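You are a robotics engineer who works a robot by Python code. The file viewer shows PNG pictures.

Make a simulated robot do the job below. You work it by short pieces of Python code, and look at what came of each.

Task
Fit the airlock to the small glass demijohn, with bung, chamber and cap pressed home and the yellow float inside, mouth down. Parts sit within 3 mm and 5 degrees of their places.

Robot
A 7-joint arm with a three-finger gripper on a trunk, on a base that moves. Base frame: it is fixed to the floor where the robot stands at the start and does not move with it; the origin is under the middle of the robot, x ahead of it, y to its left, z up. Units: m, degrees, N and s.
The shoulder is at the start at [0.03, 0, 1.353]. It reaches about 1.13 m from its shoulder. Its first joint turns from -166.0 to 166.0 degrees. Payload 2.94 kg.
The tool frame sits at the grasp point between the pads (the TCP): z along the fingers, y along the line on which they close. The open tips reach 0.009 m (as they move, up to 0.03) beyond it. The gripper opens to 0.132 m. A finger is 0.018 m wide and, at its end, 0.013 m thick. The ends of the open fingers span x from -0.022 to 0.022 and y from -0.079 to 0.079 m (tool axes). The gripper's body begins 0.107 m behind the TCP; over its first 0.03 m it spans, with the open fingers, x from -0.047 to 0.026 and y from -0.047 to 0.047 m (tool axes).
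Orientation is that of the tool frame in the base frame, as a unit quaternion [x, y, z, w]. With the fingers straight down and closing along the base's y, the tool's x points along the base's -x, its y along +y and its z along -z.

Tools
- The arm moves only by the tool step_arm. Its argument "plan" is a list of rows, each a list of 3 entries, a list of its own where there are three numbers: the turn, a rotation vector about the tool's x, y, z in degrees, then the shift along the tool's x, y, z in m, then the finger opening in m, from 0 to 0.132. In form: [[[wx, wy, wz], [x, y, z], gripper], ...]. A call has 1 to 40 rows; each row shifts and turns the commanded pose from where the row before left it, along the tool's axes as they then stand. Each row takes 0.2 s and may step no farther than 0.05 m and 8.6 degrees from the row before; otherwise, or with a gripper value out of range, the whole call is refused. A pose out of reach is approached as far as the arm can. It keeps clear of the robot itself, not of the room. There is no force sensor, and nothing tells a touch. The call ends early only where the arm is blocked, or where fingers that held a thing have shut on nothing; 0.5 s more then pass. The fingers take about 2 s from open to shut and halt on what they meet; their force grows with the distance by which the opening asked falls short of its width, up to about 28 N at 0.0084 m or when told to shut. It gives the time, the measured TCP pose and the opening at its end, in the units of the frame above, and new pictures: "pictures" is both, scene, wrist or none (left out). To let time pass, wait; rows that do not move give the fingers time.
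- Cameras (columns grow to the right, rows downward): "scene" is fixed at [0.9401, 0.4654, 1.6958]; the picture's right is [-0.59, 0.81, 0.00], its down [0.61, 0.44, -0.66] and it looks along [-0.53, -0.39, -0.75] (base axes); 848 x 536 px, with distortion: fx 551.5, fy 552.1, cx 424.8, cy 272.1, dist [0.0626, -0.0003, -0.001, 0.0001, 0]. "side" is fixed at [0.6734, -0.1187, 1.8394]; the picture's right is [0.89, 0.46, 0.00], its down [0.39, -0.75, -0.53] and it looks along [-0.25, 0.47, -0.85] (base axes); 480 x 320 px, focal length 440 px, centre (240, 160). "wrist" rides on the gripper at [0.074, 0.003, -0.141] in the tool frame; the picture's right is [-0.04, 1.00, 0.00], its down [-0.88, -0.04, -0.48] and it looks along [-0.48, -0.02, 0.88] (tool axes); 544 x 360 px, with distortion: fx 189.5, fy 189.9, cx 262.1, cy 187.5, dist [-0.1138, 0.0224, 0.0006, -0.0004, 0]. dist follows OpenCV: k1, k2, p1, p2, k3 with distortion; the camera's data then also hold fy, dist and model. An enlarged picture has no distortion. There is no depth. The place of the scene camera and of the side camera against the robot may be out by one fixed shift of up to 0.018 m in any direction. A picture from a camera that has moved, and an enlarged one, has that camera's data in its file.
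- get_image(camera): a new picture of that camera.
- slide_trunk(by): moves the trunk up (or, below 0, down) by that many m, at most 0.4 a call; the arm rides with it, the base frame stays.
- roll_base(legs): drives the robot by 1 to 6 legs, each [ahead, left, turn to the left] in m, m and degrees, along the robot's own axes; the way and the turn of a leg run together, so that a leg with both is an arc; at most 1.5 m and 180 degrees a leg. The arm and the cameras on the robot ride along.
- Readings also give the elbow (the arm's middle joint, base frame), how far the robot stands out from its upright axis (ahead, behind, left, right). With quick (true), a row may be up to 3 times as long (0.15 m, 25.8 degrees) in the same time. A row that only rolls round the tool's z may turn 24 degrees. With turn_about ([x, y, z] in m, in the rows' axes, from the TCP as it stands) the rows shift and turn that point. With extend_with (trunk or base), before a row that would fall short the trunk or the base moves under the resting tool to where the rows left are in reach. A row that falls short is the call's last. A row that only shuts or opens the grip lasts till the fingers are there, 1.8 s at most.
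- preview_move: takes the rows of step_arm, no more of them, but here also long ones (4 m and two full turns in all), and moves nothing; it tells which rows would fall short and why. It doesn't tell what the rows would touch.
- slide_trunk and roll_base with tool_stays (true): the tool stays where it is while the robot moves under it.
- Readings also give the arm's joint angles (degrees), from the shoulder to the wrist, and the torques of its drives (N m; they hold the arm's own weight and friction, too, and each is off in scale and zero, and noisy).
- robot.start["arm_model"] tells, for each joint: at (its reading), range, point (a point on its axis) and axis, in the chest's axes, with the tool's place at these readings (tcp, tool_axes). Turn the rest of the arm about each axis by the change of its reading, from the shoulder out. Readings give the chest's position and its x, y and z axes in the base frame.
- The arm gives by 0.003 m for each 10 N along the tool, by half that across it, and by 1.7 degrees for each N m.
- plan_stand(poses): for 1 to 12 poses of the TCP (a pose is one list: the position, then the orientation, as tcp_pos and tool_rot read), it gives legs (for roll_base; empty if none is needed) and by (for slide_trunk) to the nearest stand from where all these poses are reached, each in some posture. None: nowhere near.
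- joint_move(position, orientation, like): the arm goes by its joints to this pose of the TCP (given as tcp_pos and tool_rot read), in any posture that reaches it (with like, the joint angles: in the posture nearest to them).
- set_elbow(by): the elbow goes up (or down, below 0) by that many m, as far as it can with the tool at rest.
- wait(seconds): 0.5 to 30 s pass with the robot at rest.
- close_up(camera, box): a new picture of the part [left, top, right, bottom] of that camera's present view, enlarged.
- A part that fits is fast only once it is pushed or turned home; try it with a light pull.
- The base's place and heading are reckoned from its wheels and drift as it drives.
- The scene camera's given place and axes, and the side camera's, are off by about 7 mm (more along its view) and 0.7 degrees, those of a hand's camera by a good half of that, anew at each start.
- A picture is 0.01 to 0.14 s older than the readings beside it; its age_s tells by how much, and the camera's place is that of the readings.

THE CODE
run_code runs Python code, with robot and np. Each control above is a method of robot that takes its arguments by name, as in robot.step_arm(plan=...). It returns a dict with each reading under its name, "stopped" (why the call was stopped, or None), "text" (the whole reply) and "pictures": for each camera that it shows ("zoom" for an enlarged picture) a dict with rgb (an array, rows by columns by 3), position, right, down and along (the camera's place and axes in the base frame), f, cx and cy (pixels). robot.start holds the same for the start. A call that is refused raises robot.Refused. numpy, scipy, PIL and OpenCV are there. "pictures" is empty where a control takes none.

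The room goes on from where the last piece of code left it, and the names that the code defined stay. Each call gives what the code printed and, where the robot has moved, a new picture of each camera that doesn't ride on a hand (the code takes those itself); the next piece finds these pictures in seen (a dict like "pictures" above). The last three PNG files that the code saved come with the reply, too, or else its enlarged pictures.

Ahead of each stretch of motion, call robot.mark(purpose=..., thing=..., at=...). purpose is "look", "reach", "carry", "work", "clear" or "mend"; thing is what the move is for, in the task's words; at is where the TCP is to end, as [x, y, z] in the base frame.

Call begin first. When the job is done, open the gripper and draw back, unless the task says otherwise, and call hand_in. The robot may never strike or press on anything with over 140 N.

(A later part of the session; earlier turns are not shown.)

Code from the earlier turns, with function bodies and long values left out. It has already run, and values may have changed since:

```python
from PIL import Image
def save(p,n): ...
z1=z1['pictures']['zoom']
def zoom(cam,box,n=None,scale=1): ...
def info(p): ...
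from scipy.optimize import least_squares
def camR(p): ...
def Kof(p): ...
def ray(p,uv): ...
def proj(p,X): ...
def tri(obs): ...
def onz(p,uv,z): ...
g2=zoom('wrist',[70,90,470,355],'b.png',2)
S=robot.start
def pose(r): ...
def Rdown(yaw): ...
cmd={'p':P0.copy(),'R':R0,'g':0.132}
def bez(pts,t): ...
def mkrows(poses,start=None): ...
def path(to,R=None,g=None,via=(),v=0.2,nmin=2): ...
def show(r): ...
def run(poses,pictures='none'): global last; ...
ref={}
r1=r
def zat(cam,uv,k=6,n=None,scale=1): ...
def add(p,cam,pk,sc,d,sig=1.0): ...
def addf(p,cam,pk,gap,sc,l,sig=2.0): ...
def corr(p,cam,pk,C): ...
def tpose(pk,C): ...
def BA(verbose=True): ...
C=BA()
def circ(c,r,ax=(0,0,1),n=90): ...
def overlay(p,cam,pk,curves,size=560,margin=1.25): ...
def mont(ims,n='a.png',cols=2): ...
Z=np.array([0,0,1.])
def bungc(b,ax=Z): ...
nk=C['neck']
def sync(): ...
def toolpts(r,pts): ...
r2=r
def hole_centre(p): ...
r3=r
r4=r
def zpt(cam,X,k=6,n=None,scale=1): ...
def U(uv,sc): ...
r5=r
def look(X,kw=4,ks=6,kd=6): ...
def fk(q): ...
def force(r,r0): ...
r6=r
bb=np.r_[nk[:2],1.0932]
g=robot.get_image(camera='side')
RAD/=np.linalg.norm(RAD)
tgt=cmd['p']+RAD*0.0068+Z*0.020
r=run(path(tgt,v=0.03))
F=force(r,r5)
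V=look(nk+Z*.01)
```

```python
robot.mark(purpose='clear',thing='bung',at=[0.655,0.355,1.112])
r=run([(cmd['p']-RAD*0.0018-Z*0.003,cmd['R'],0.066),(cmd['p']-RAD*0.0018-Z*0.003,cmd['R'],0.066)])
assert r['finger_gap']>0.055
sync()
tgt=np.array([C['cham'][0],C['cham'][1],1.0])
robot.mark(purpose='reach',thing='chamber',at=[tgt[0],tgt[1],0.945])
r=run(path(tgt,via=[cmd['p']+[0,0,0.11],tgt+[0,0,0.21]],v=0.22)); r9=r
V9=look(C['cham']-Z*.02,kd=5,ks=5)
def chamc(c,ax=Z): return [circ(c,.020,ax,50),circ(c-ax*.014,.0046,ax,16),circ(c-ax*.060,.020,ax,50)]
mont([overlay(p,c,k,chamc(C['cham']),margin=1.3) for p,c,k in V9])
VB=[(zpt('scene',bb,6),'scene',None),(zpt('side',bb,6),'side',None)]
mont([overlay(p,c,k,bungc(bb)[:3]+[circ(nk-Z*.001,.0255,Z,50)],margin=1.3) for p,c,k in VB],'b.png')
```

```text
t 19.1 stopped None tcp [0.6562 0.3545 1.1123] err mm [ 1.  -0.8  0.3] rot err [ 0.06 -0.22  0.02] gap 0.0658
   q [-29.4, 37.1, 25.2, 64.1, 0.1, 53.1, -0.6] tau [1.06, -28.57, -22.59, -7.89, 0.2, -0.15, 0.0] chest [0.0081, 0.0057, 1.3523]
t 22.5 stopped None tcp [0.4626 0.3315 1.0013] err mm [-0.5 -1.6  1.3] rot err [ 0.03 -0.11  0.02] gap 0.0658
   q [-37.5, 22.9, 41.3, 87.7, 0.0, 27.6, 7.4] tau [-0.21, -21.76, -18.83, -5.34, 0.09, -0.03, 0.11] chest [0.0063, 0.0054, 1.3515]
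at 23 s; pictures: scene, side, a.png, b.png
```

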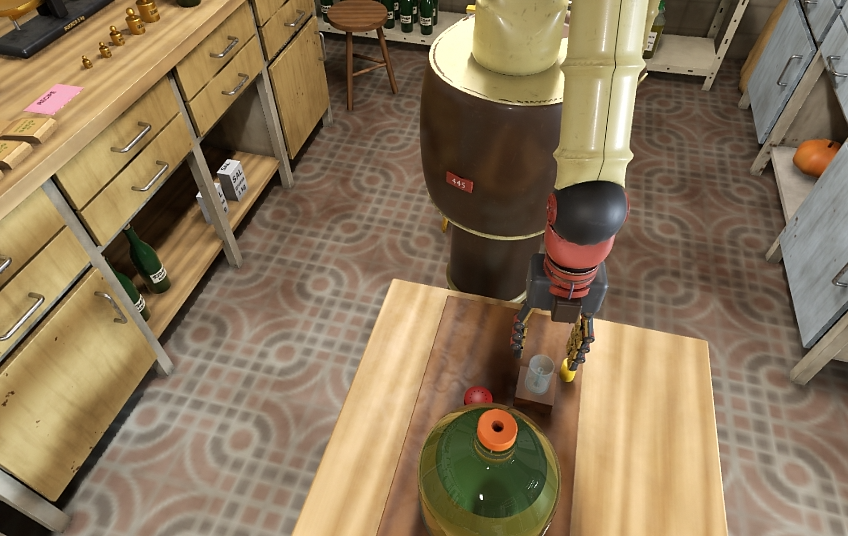

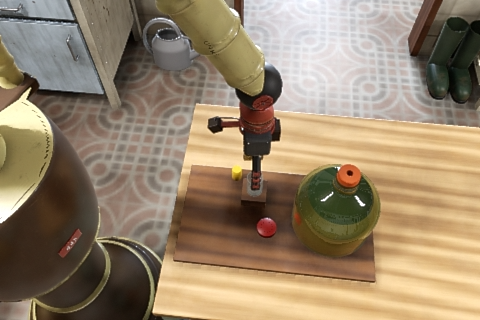

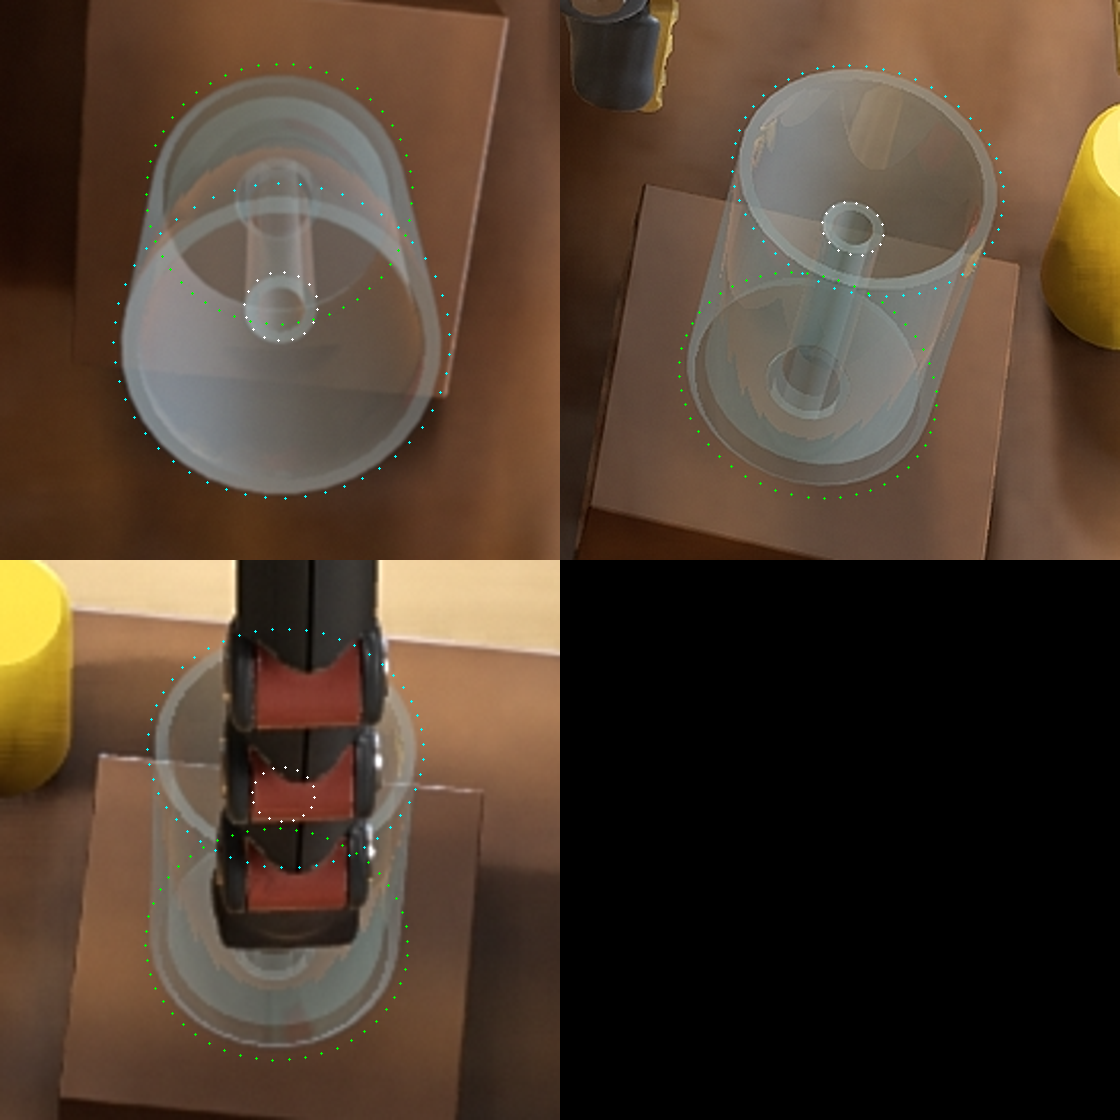

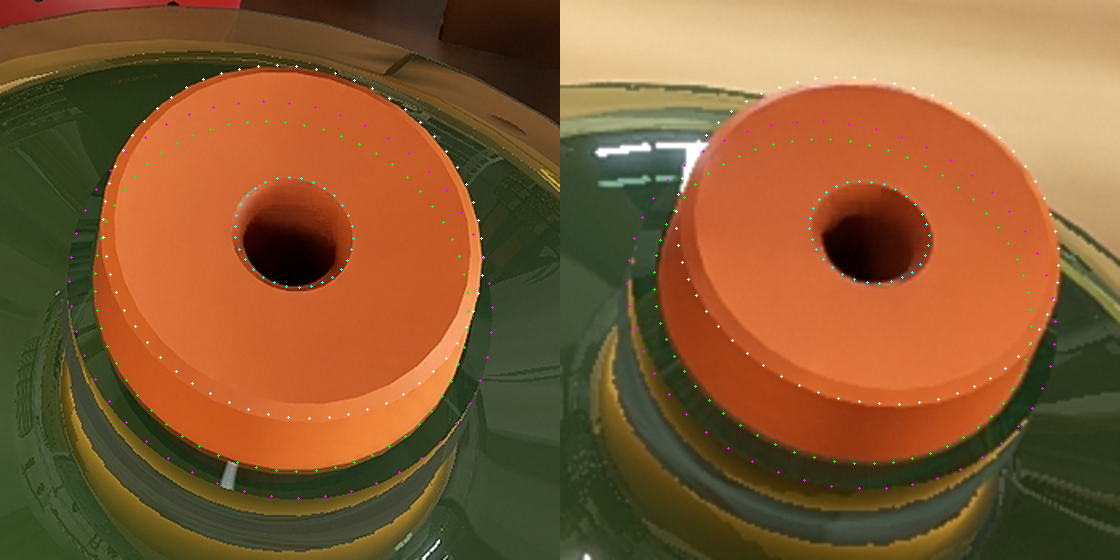

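```python
sync()
tgt=np.array([0.4631,0.3331,0.945])
robot.mark(purpose='reach',thing='chamber',at=list(tgt))
r=run(path(tgt,via=[tgt+[0,0,0.03]],g=0.056,v=0.1)); r10=r
V=look(C['cham']-Z*.02,kw=3,kd=5,ks=5)
def chamc(c,ax=Z): return [circ(c,.019,ax,50),circ(c-ax*.014,.0045,ax,16),circ(c-ax*.058,.019,ax,50)]
mont([overlay(p,c,k,chamc(C['cham']),margin=1.3) for p,c,k in V])
```

```text
t 23.7 stopped None tcp [0.4638 0.3345 0.9431] err mm [ 0.7  1.4 -1.9] rot err [-0.08 -0.14  0.02] gap 0.0562
   q [-37.6, 29.5, 42.8, 83.7, 0.0, 23.6, 7.6] tau [0.34, -23.97, -18.58, -4.07, 0.06, -0.18, 0.09] chest [0.0067, 0.0059, 1.3515]
at 24 s; pictures: scene, side, a.png
```

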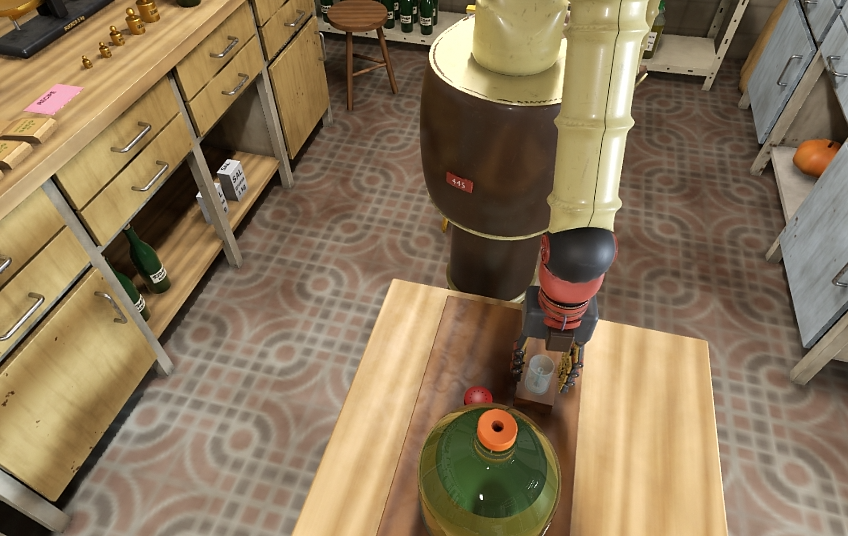

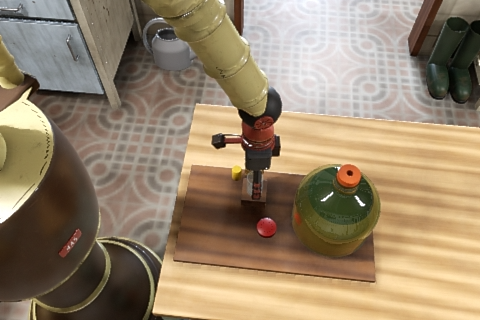

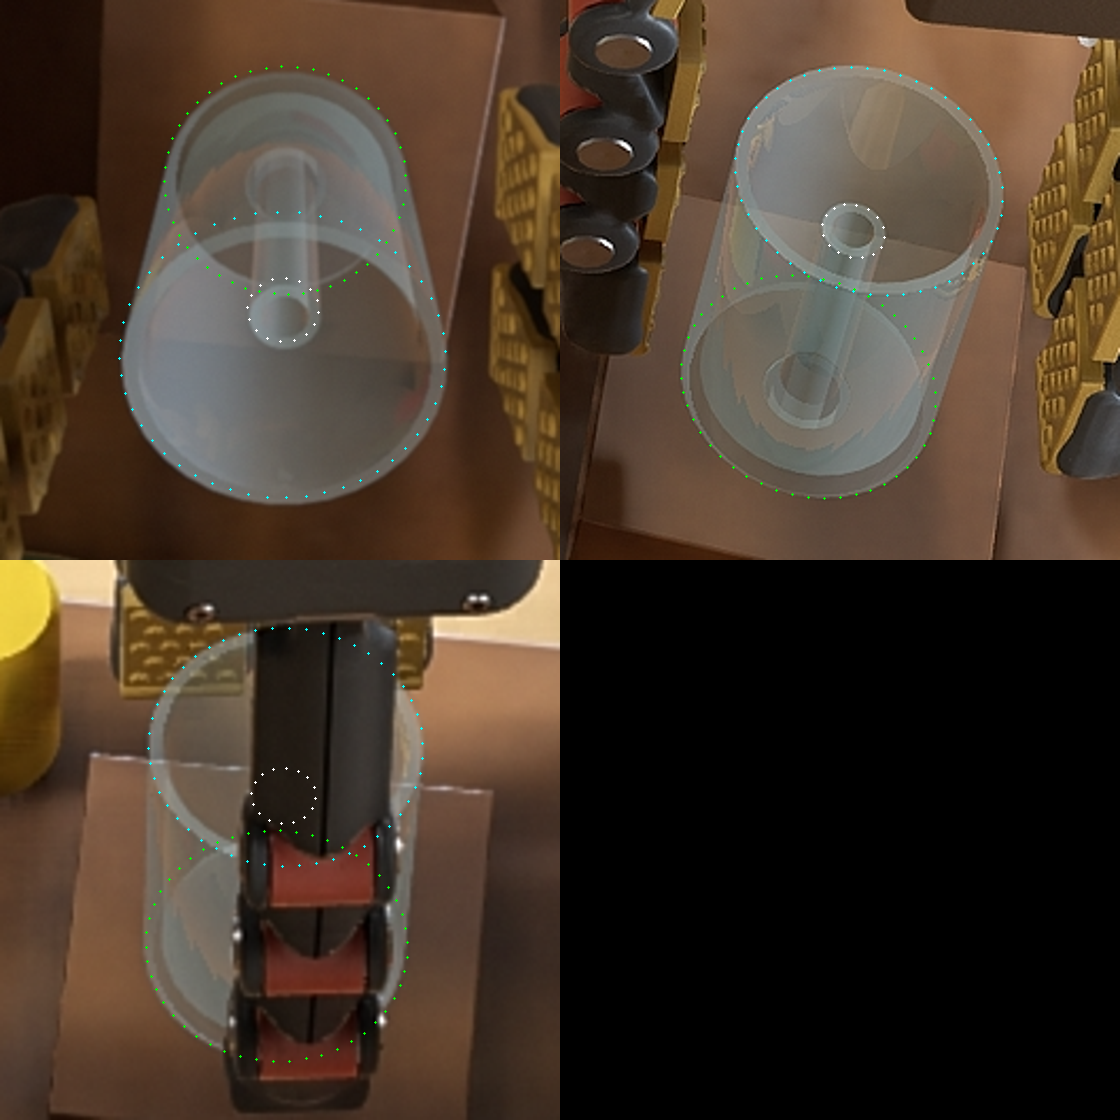

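```python
robot.mark(purpose='reach',thing='chamber',at=list(cmd['p']))
r=run([(cmd['p'],cmd['R'],0.0)]); r11=r
assert 0.032<r['finger_gap']<0.040
V11=look(C['cham']-Z*.02,kw=3,kd=5,ks=5)
hole=np.array([0.6554,0.3543,1.0929])
tgt=np.array([0.6556,0.3544,1.186])
robot.mark(purpose='carry',thing='chamber',at=list(tgt))
p=cmd['p']
r=run(path(tgt,via=[p+Z*0.12,p+Z*0.22,p+Z*0.30+RAD*0.03,tgt+Z*0.045-RAD*0.02],v=0.18)); r12=r
cc=pose(r)[0]+Z*0.009
V12=look(cc-Z*.045,kw=3,kd=5,ks=5)
mont([overlay(p,c,k,chamc(cc)+[circ(hole,.007,Z,20)],margin=1.2) for p,c,k in V12])
Image.fromarray(V12[1][0]['rgb']).resize((1272,810),Image.BICUBIC).save('b.png')
Image.fromarray(V12[2][0]['rgb']).resize((1200,800),Image.BICUBIC).save('c.png')
```

```text
t 25.0 stopped None tcp [0.4632 0.3342 0.9434] err mm [ 0.1  1.1 -1.6] rot err [-0.25  0.05  0.02] gap 0.0366
   q [-37.6, 29.5, 42.8, 83.6, -0.4, 23.9, 8.0] tau [0.38, -23.3, -19.01, -4.54, 0.21, -0.39, 0.0] chest [0.0064, 0.0054, 1.3515]
t 29.0 stopped None tcp [0.6544 0.3558 1.1842] err mm [-1.2  1.4 -1.8] rot err [-0.11 -0.03  0.02] gap 0.0366
   q [-29.6, 33.4, 22.5, 64.3, -0.1, 59.4, -0.3] tau [0.14, -27.07, -22.55, -8.83, -0.01, 0.01, 0.15] chest [0.0079, 0.0052, 1.3515]
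at 29 s; pictures: scene, side, a.png, b.png, c.png
```

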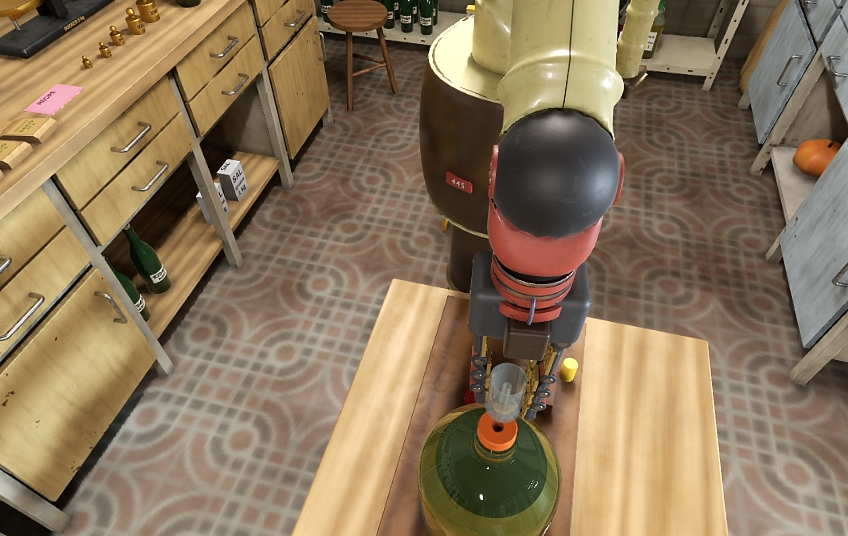

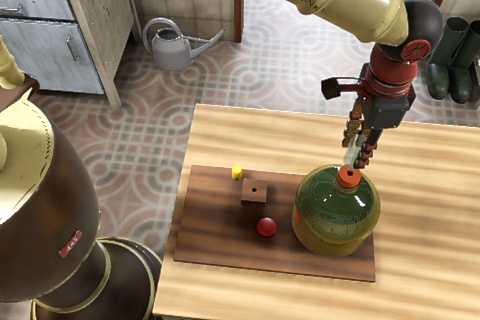

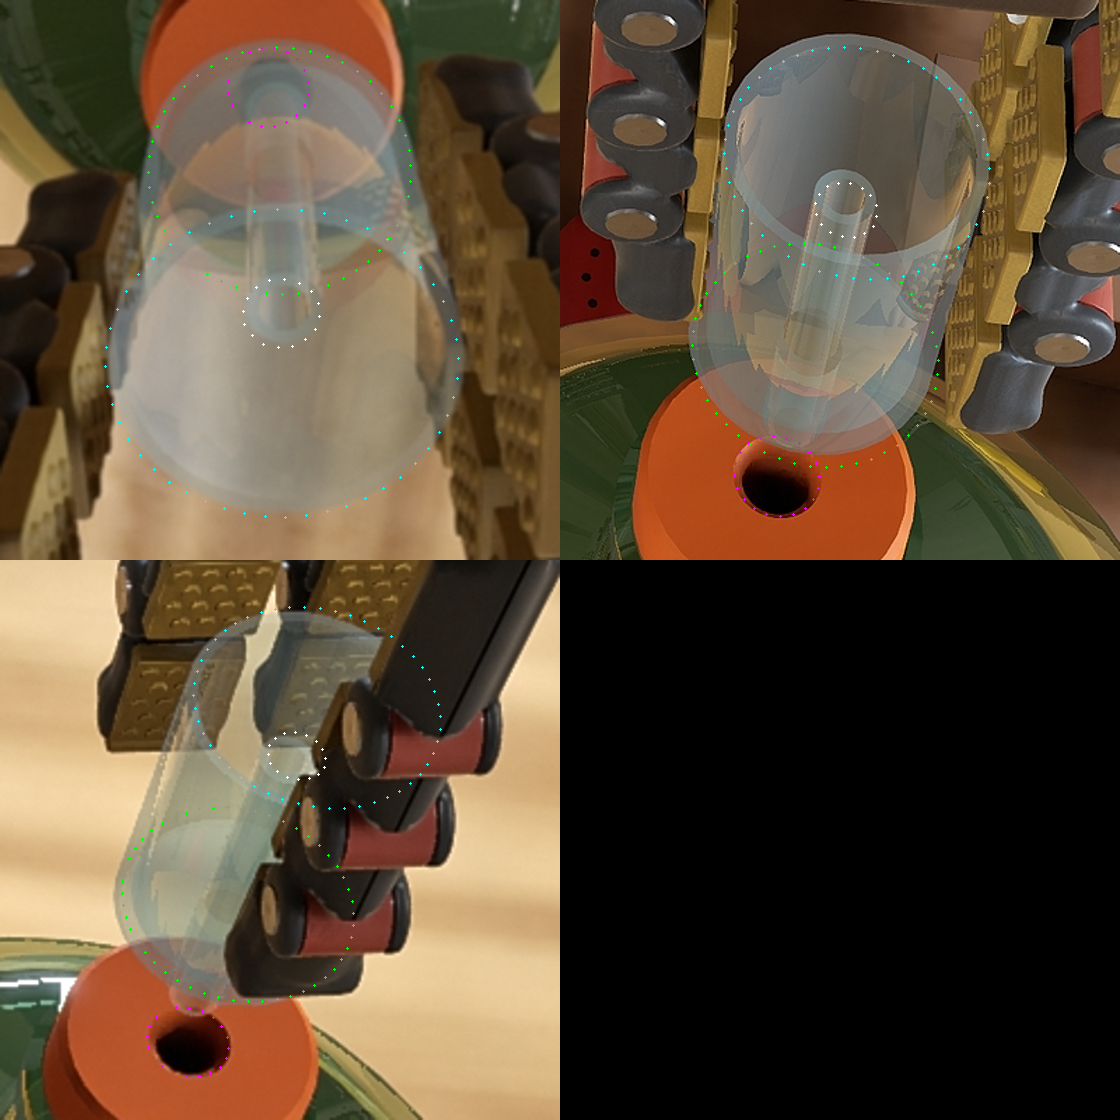

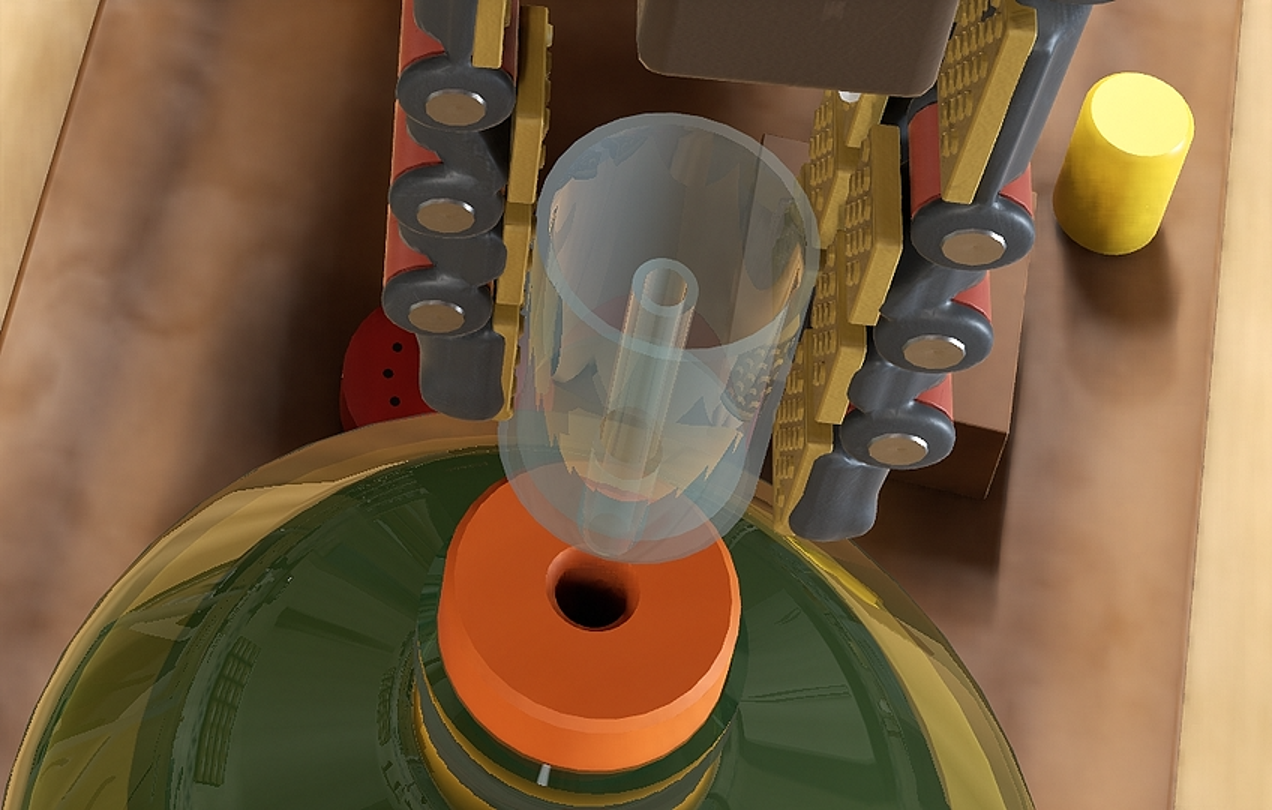

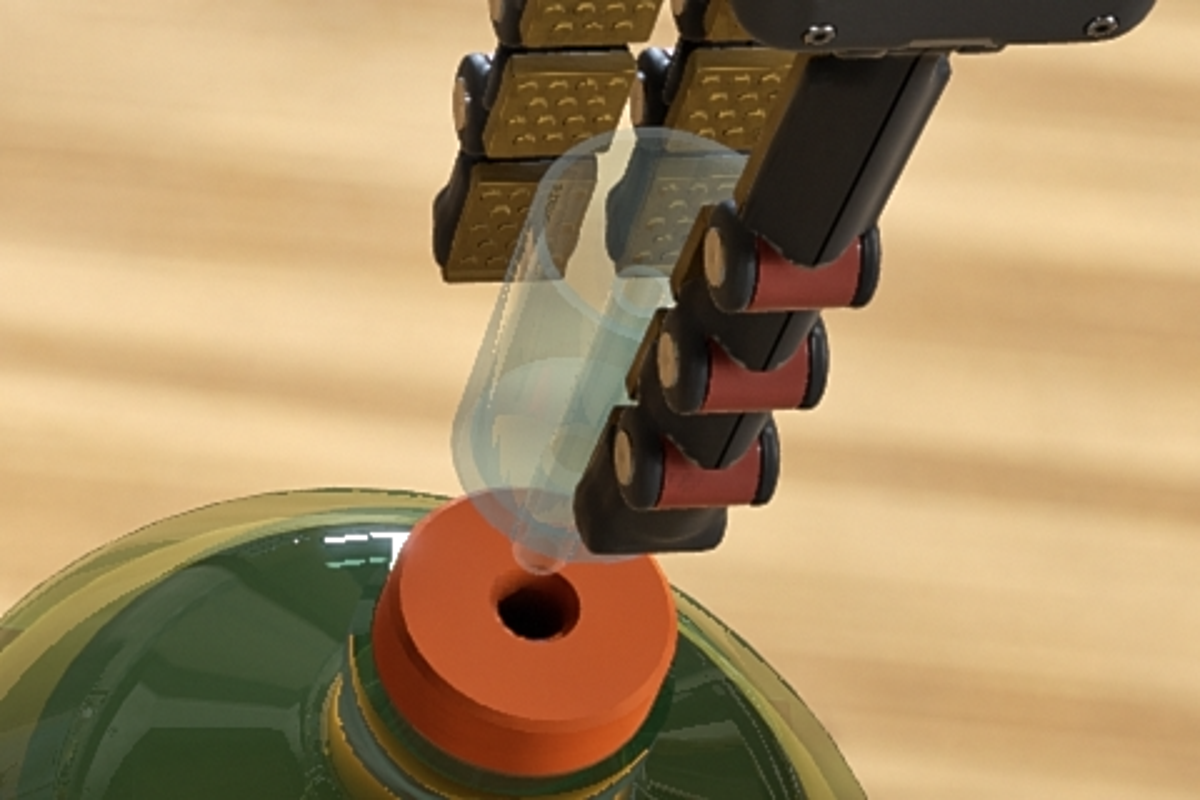

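```python
def fitpart(data,c0,extra=(),tiltsig=3):
    # data: (corrected pic, depth below top (or index into extra), radius (or index), [uv...])
    def res(x):
        c=x[:3]; ax=np.array([x[3],x[4],1]); ax/=np.linalg.norm(ax); out=[]
        for q,d,rad,uvs in data:
            d=x[5+d[0]] if isinstance(d,tuple) else d; rad=x[5+rad[0]] if isinstance(rad,tuple) else rad
            cc=c-ax*d
            for uv in uvs:
                o,v=ray(q,uv); X=o+v*((cc-o)@ax)/(v@ax)
                if rad==0: out+=list((X-cc)[:2]*1000/0.3)
                else: out.append((np.linalg.norm(X-cc)-rad)*1000/0.3)
        return np.r_[out,x[3:5]/np.radians(tiltsig)]
    s=least_squares(res,np.r_[c0,0,0,extra],x_scale=0.001)
    print('centre',s.x[:3],'tilt deg',np.degrees(s.x[3:5]),'extra',s.x[5:],'rms mm',np.round(np.sqrt(np.mean(s.fun**2))*.3,2))
    ax=np.array([s.x[3],s.x[4],1]); return s.x[:3],ax/np.linalg.norm(ax),s.x[5:]
qw,qs,qd=[corr(p,c,k,C) for p,c,k in V12]
L=lambda sc,*a:[U(u,sc) for u in a]
c12,ax12,ex=fitpart([(qs,0,.019,L(1.5,(537,220),(665,113),(821,250),(693,361))),(qs,.014,0,L(1.5,(665,287))),
 (qs,.058,.019,L(1.5,(499,435),(647,563),(540,522),(735,527))),(qs,(0,),(1,),L(1.5,(577,528),(611,559))),
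 (qd,0,.019,L(2.5,(535,215),(640,128),(570,150))),(qd,.058,.019,L(2.5,(451,442),(580,562),(480,514))),(qd,(0,),(1,),L(2.5,(512,546),(544,574),(567,561)))],cc,extra=(.084,.0045))
tip=c12-ax12*ex[0]; print('tip',tip,'hole',hole,hole-tip)
print('hole',tri([(qs,U((594,588),1.5)),(qd,U((535,604),2.5))]))
mont([overlay(p,c,k,chamc(c12,ax12)+[circ(tip,ex[1],Z,14),circ(hole,.007,Z,20)],margin=1.2) for p,c,k in V12])
```

```text
centre [0.6533 0.3546 1.1936] tilt deg [-0.0564  0.2285] extra [0.0858 0.0045] rms mm 0.37
tip [0.6534 0.3543 1.1078] hole [0.6554 0.3543 1.0929] [ 0.002   0.     -0.0149]
hole (array([0.6556, 0.3546, 1.0927]), [array([ 0.2, -0.1, -0.1]), array([-0.2,  0.1,  0.1])])
at 29 s; pictures: a.png
```

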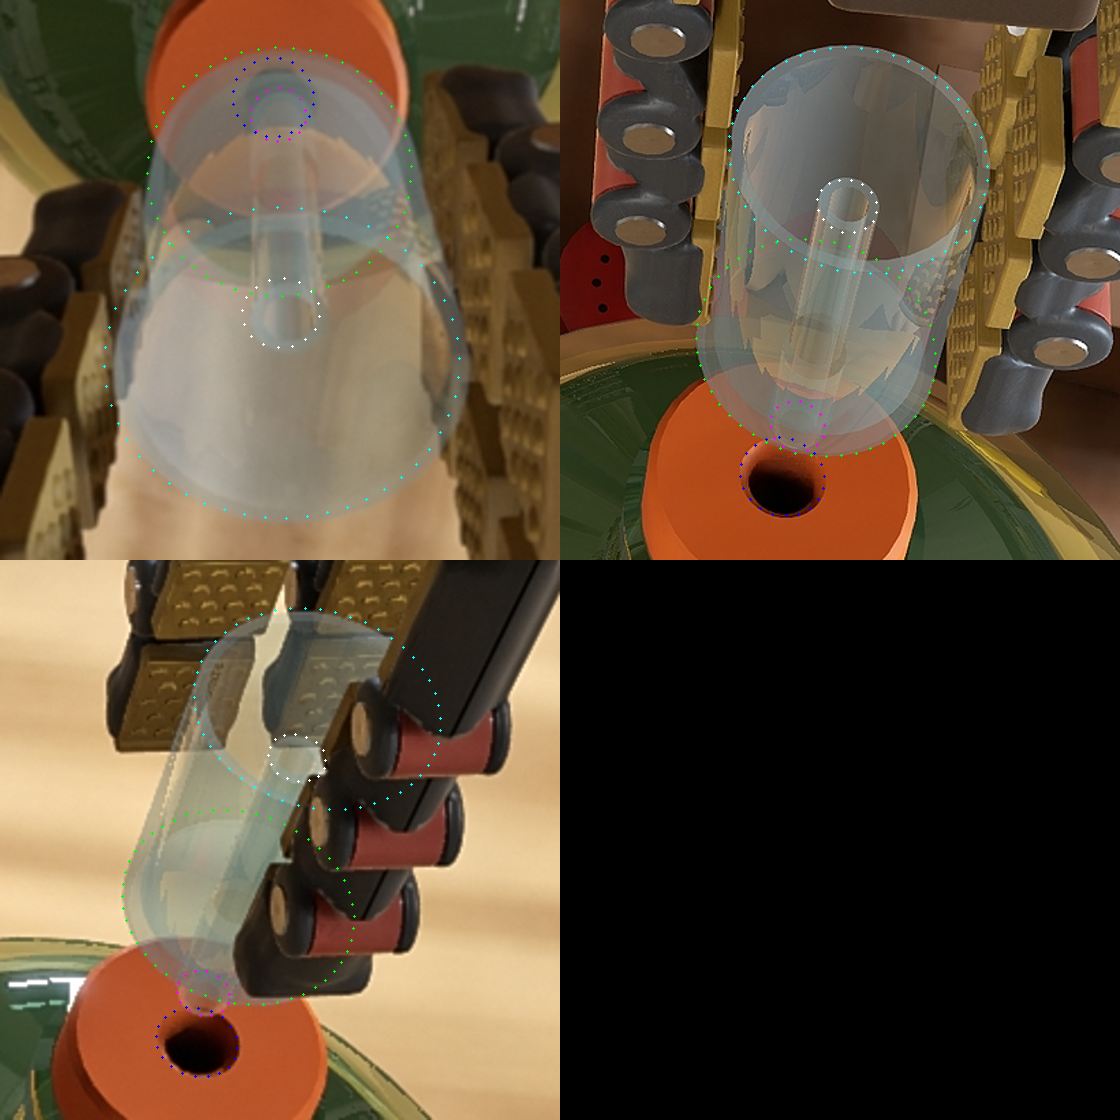

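```python
sync()
tgt=cmd['p']+[0.0016,0.0,-0.040]
robot.mark(purpose='carry',thing='chamber',at=list(tgt))
r=run(path(tgt,via=[tgt+Z*0.038,tgt+Z*0.034,tgt+Z*0.03],v=0.03)); r13=r; print('F',force(r,r12))
cc=c12+[0.002,0,-0.040]
V13=look(cc-Z*.035,kw=3,kd=5,ks=5)
mont([overlay(p,c,k,chamc(cc)+[circ(hole-Z*.0015,.0225,Z,40)],margin=1.2) for p,c,k in V13])
```

```text
t 31.1 stopped None tcp [0.6571 0.3564 1.1462] err mm [1.1 0.6 2. ] rot err [-0.22 -0.06  0.02] gap 0.0366
   q [-29.6, 35.7, 23.7, 63.9, -0.2, 56.3, -0.3] tau [-0.34, -27.42, -22.31, -8.21, 0.36, -0.2, 0.03] chest [0.0081, 0.0051, 1.3515]
F [-0.3002  1.2935 -0.5929]
at 31 s; pictures: scene, side, a.png
```

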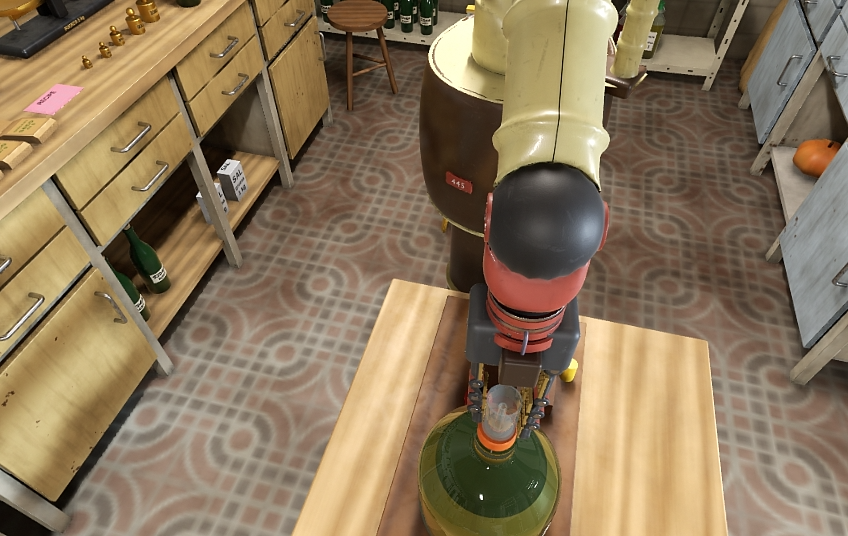

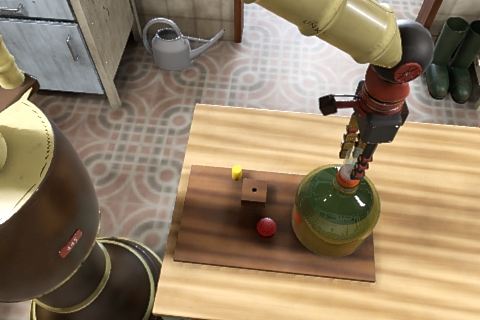

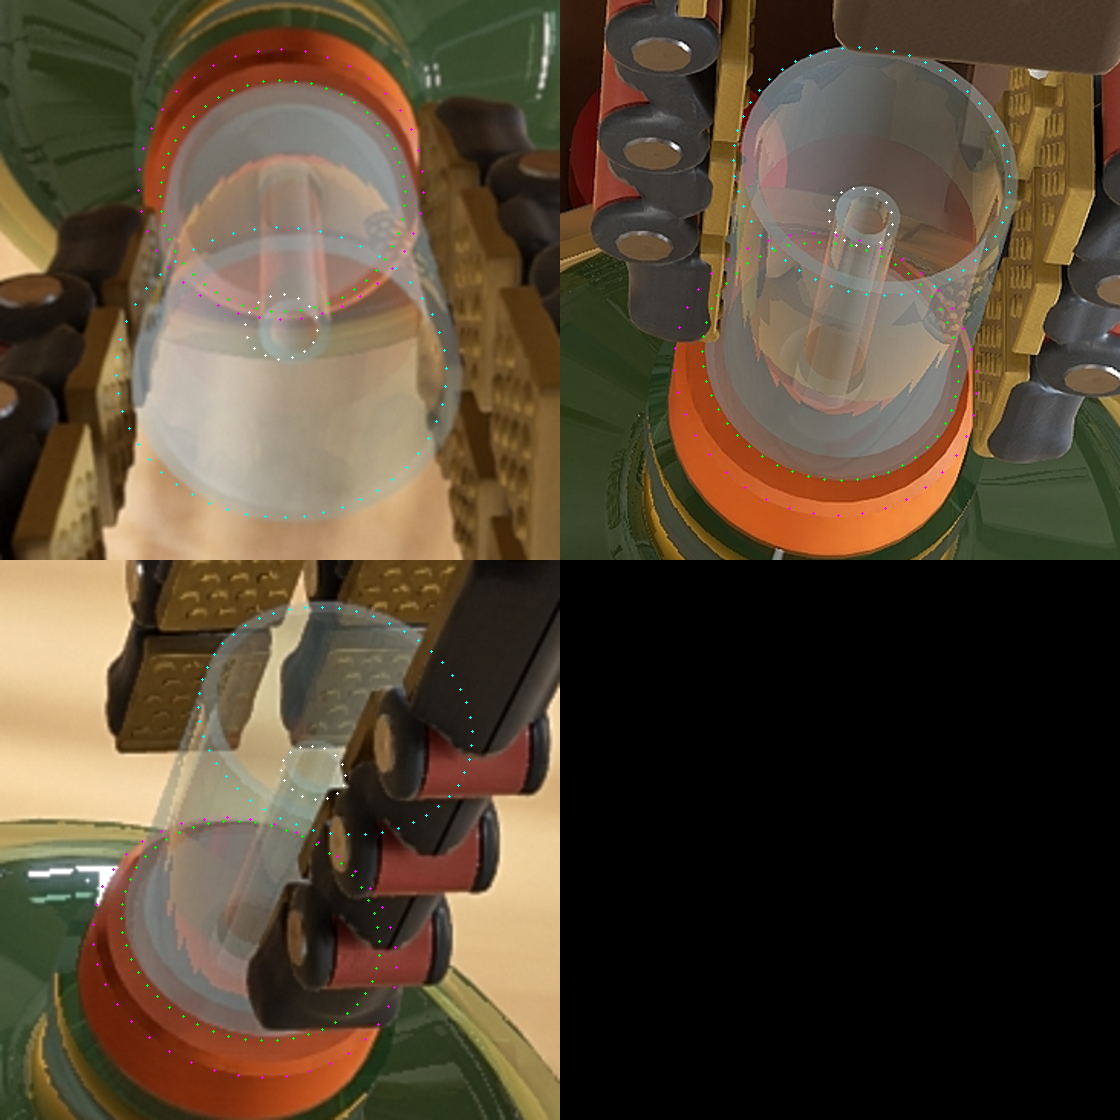

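```python
seat=cmd['p']+[0.0003,-0.0006,-0.0035]
robot.mark(purpose='work',thing='chamber',at=list(seat))
ps=[(cmd['p']+(seat-cmd['p'])*a,cmd['R'],0.0) for a in (0.4,1)]+[(seat+(-Z*0.017-RAD*0.0058)*a,cmd['R'],0.0) for a in (.17,.36,.55,.74,.9,1)]
r=run(ps); r14=r; F=force(r,r13); print('F',F,F@RAD)
cc=np.r_[hole[:2],hole[2]+0.058]
V14=look(cc-Z*.035,kw=3,kd=5,ks=5)
mont([overlay(p,c,k,chamc(cc)+[circ(hole-Z*.0015,.0225,Z,40)],margin=1.2) for p,c,k in V14])
```

```text
t 32.9 stopped None tcp [0.6571 0.3554 1.1436] err mm [ 5.8  3.1 19.9] rot err [ 0.54 -0.69  0.02] gap 0.0366
   q [-29.4, 36.1, 23.9, 63.7, 0.2, 55.2, -0.7] tau [0.9, -9.77, -4.56, 1.54, -0.04, 0.73, 0.02] chest [0.0022, 0.0016, 1.3526]
F [ -1.5326  -2.9043 -24.8636] -2.7658467503598763
at 33 s; pictures: scene, side, a.png
```

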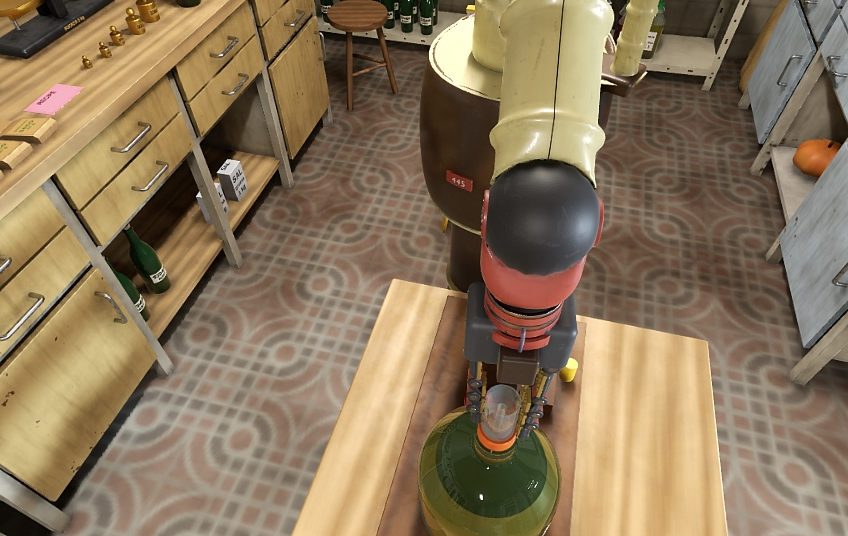

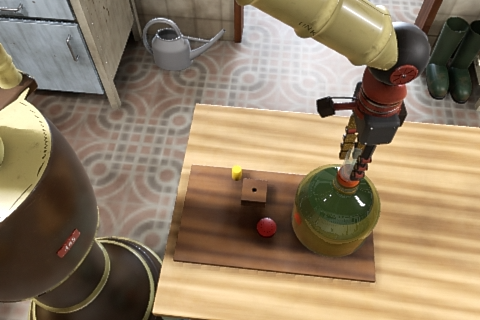

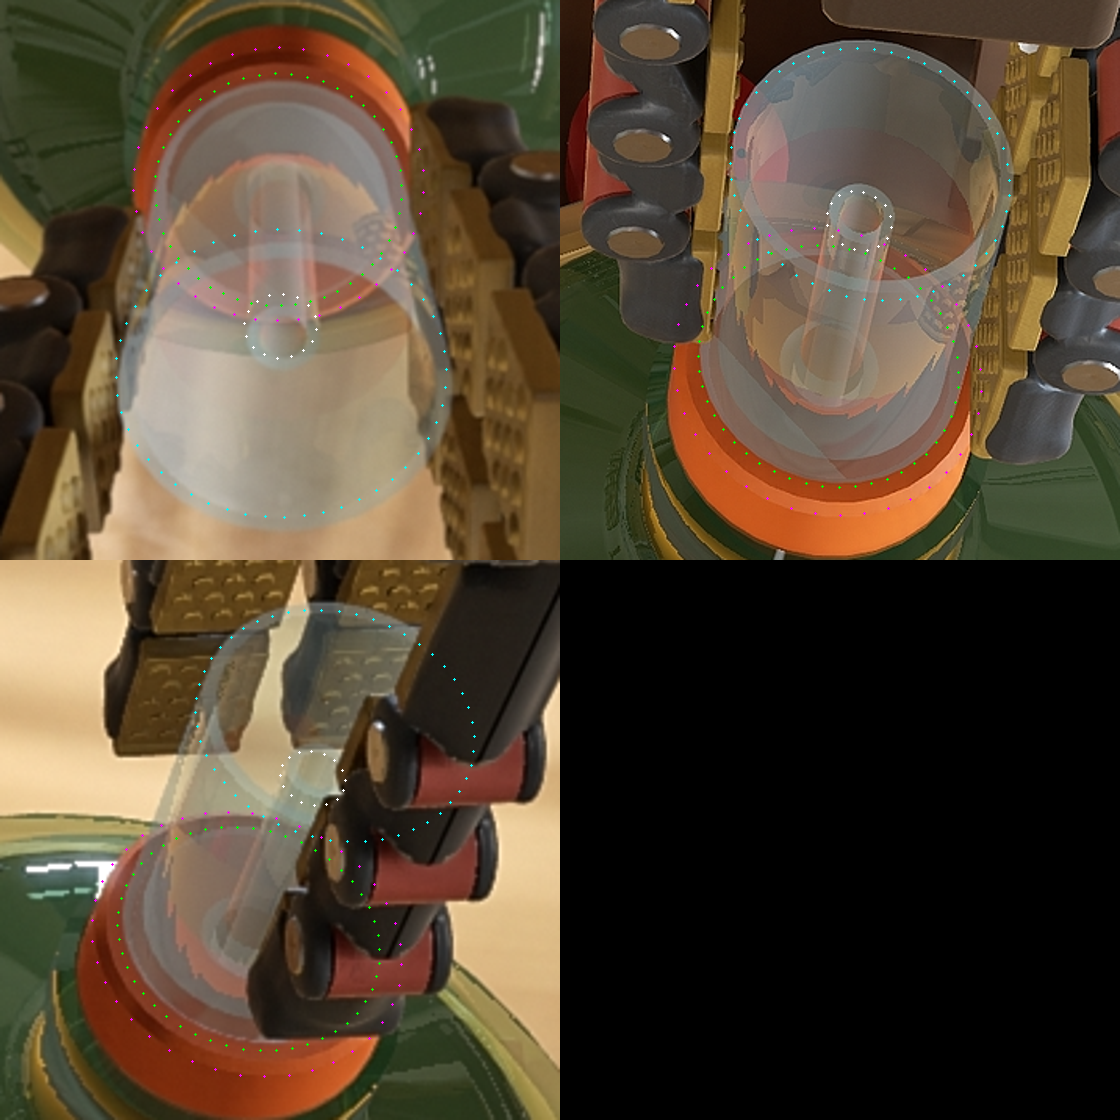

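```python
neutral=np.array([seat[0],seat[1],1.1425])
tgt=neutral+Z*0.0045+RAD*0.0008
robot.mark(purpose='work',thing='chamber',at=list(tgt))
r=run(path(tgt,v=0.035)); r15=r; F=force(r,r13); print('F',F,F@RAD)
cc=np.r_[hole[:2],hole[2]+0.060]
V15=look(cc-Z*.035,kw=3,kd=5,ks=5)
def floatc(c,ax=Z): return [circ(c-ax*.001,.012,ax,36),circ(c-ax*.040,.012,ax,36)]
mont([overlay(p,c,k,chamc(cc)+[circ(hole-Z*.0015,.0225,Z,40)],margin=1.2) for p,c,k in V15])
fl=C['float']
mont([overlay(p,c,k,floatc(fl),margin=1.3) for p,c,k in [(z1,'scene',None),(zpt('side',fl),'side',None),(ref['w0A'],'wrist','0'),(zpt('scene',fl),'scene',None)]],'b.png')
```

```text
t 34.1 stopped None tcp [0.6575 0.3553 1.1419] err mm [ 0.5 -0.3 -5.1] rot err [0.   0.   0.02] gap 0.0366
   q [-29.5, 35.7, 23.8, 64.1, 0.0, 56.0, -0.5] tau [-1.76, -31.63, -25.55, -10.65, 0.57, -0.43, 0.09] chest [0.0088, 0.0059, 1.3511]
F [0.0167 1.5767 5.468 ] 0.792264129481241
at 34 s; pictures: scene, side, a.png, b.png
```

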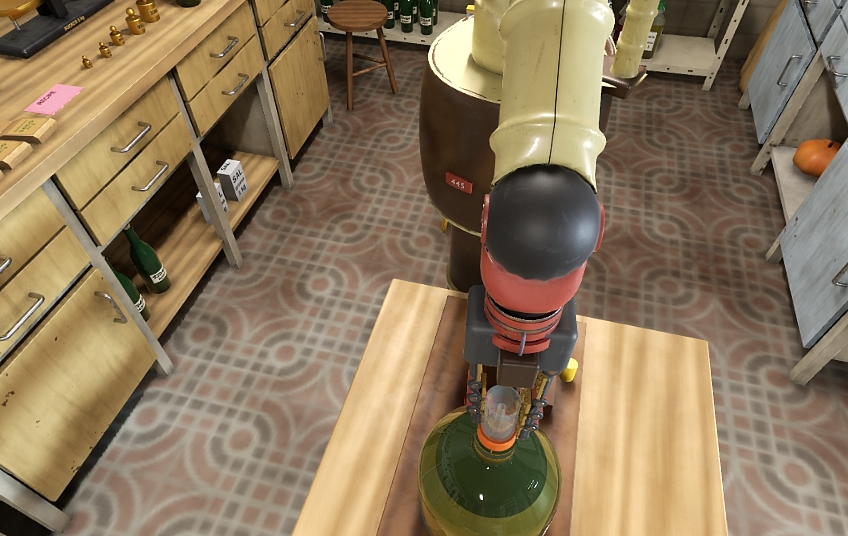

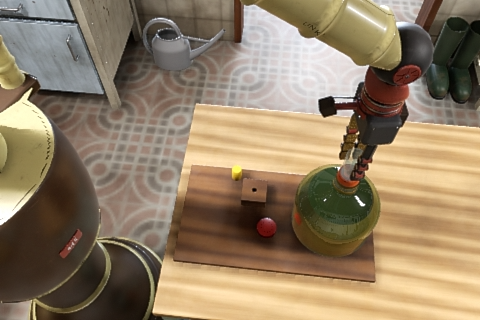

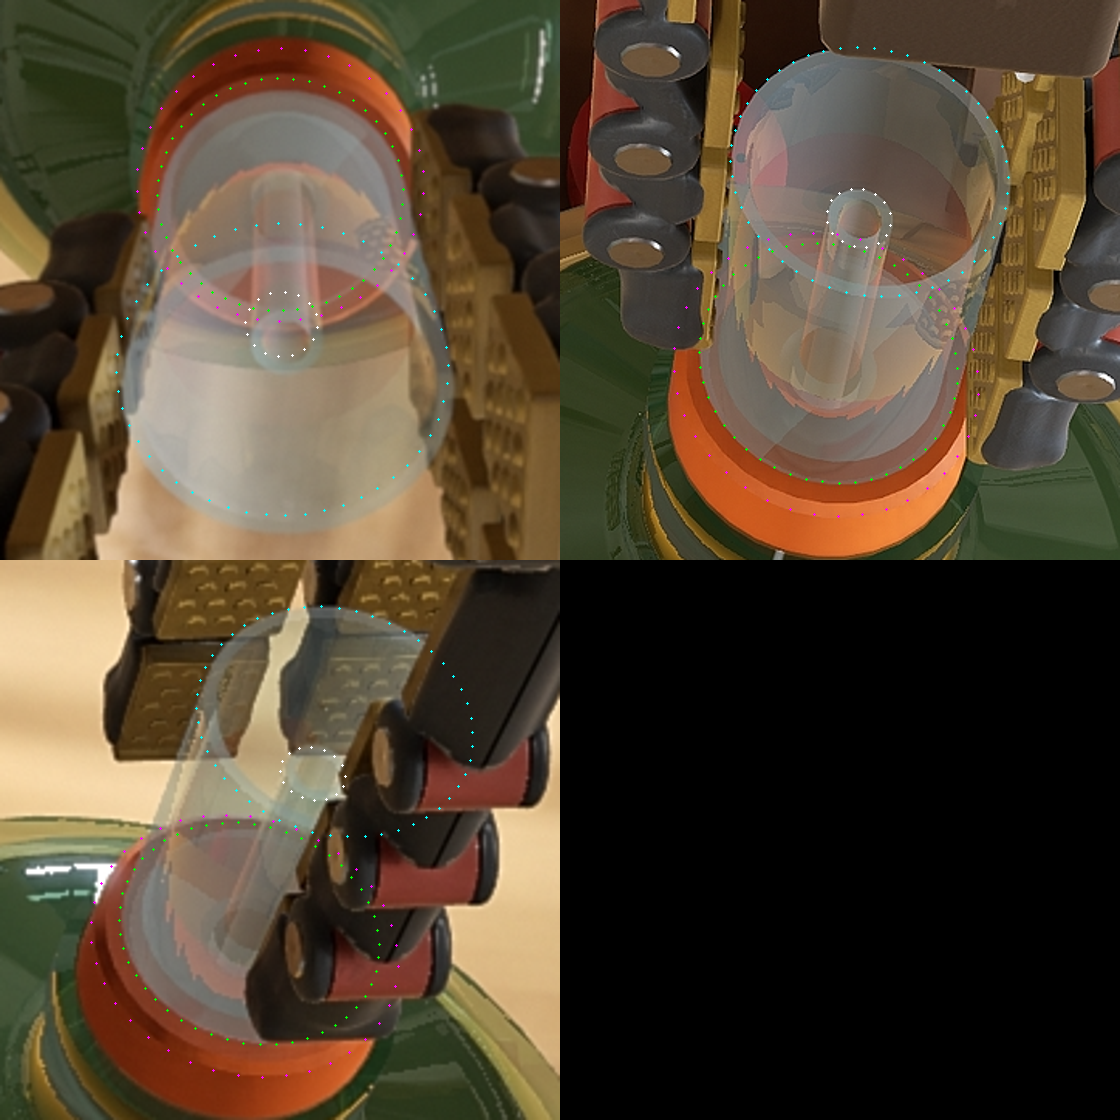

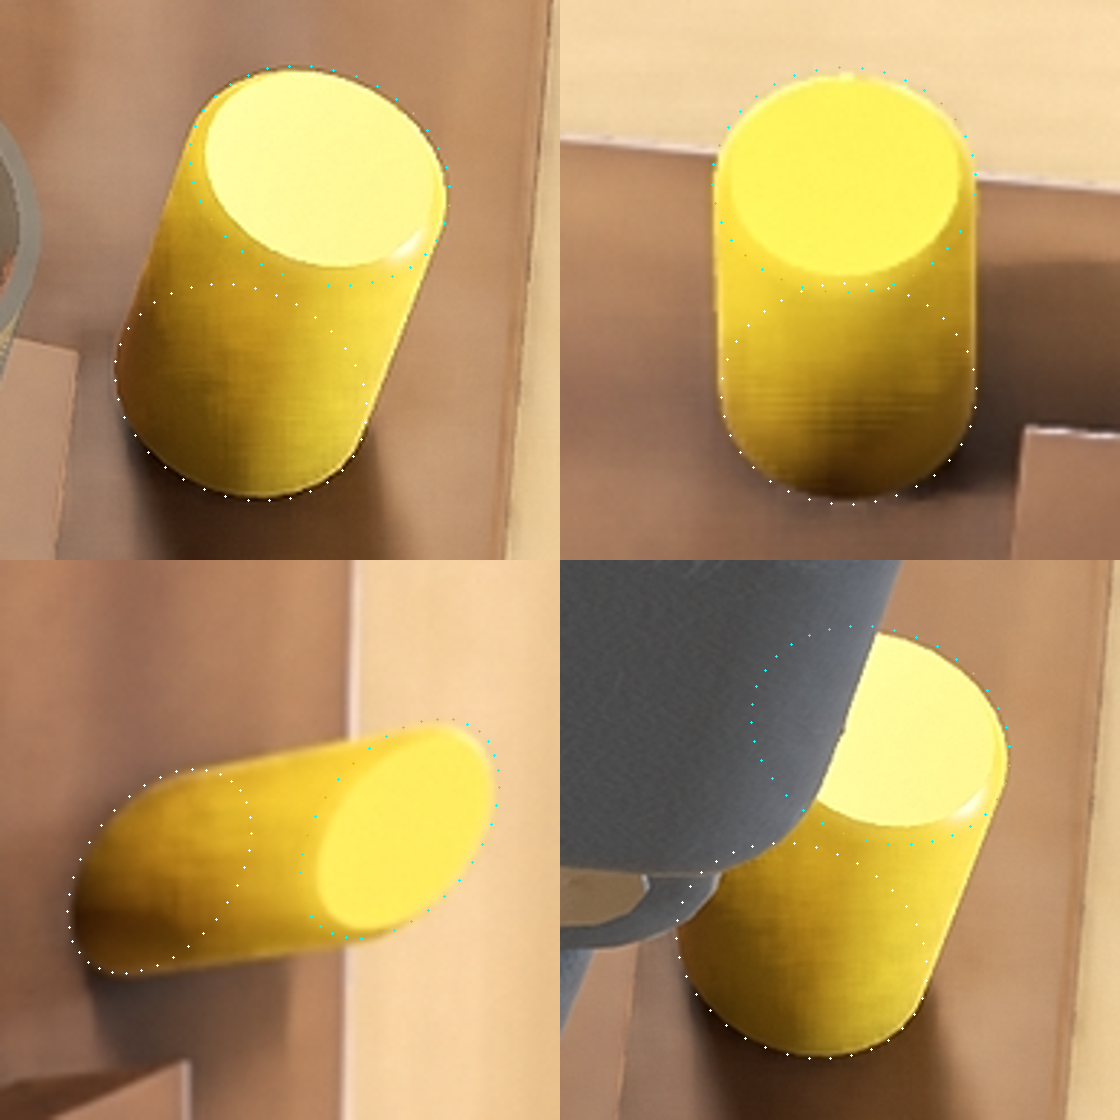

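```python
def tipz(p,rr,uv,x):
    q=corr(p,'wrist','x',C); o,v=ray(q,uv); t,R=pose(rr); o=R.inv().apply(o-t); v=R.inv().apply(v); return o+v*(x-o[0])/v[0]
print(tipz(g2,S,U((716,184),2),.022),tipz(g2,S,U((340,236),2),.009))
print(tipz(ref['w1A'],r1,U((889,222),2),.022),tipz(ref['w1A'],r1,U((162,375),2),.009))
print(tipz(ref['w2b'],r2,U((823,222),2),.022),tipz(ref['w2b'],r2,U((223,367),2),.009))
print(tipz(ref['w3'],r3,U((724,86),2),.022),tipz(ref['w3'],r3,U((318,223),2),.009))
Image.fromarray(V12[0][0]['rgb']).resize((1632,1074),Image.BICUBIC).save('a.png')
t,R=pose(r12)
for uv,x in (((444,281),.022),((563,277),.004),((617,277),-.004)):
    o,v=ray(qd,U(uv,2.5)); o=R.inv().apply(o-t); v=R.inv().apply(v); print('side',o+v*(0.0186-0.0005-o[1])/v[1])
cp=C['cap']
def capc(c,ax=Z,r=.022,h=.014): return [circ(c,.012,ax,12),circ(c-ax*.001,r,ax,44),circ(c-ax*h,r,ax,44)]
mont([overlay(p,c,k,capc(cp),margin=1.3) for p,c,k in [(z1,'scene',None),(zpt('side',cp),'side',None),(ref['w0A'],'wrist','0'),(ref['w1B'],'wrist','1')]],'b.png')
```

```text
[0.022  0.0678 0.0119] [ 0.009  -0.0698  0.0103]
[0.022  0.0378 0.0251] [ 0.009  -0.0374  0.0248]
[0.022  0.0321 0.0288] [ 0.009  -0.0317  0.0286]
[0.022  0.0216 0.0326] [ 0.009  -0.0221  0.0321]
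side [0.0225 0.0181 0.029 ]
side [0.0047 0.0181 0.029 ]
side [-0.0034  0.0181  0.0295]
at 34 s; pictures: a.png, b.png
```

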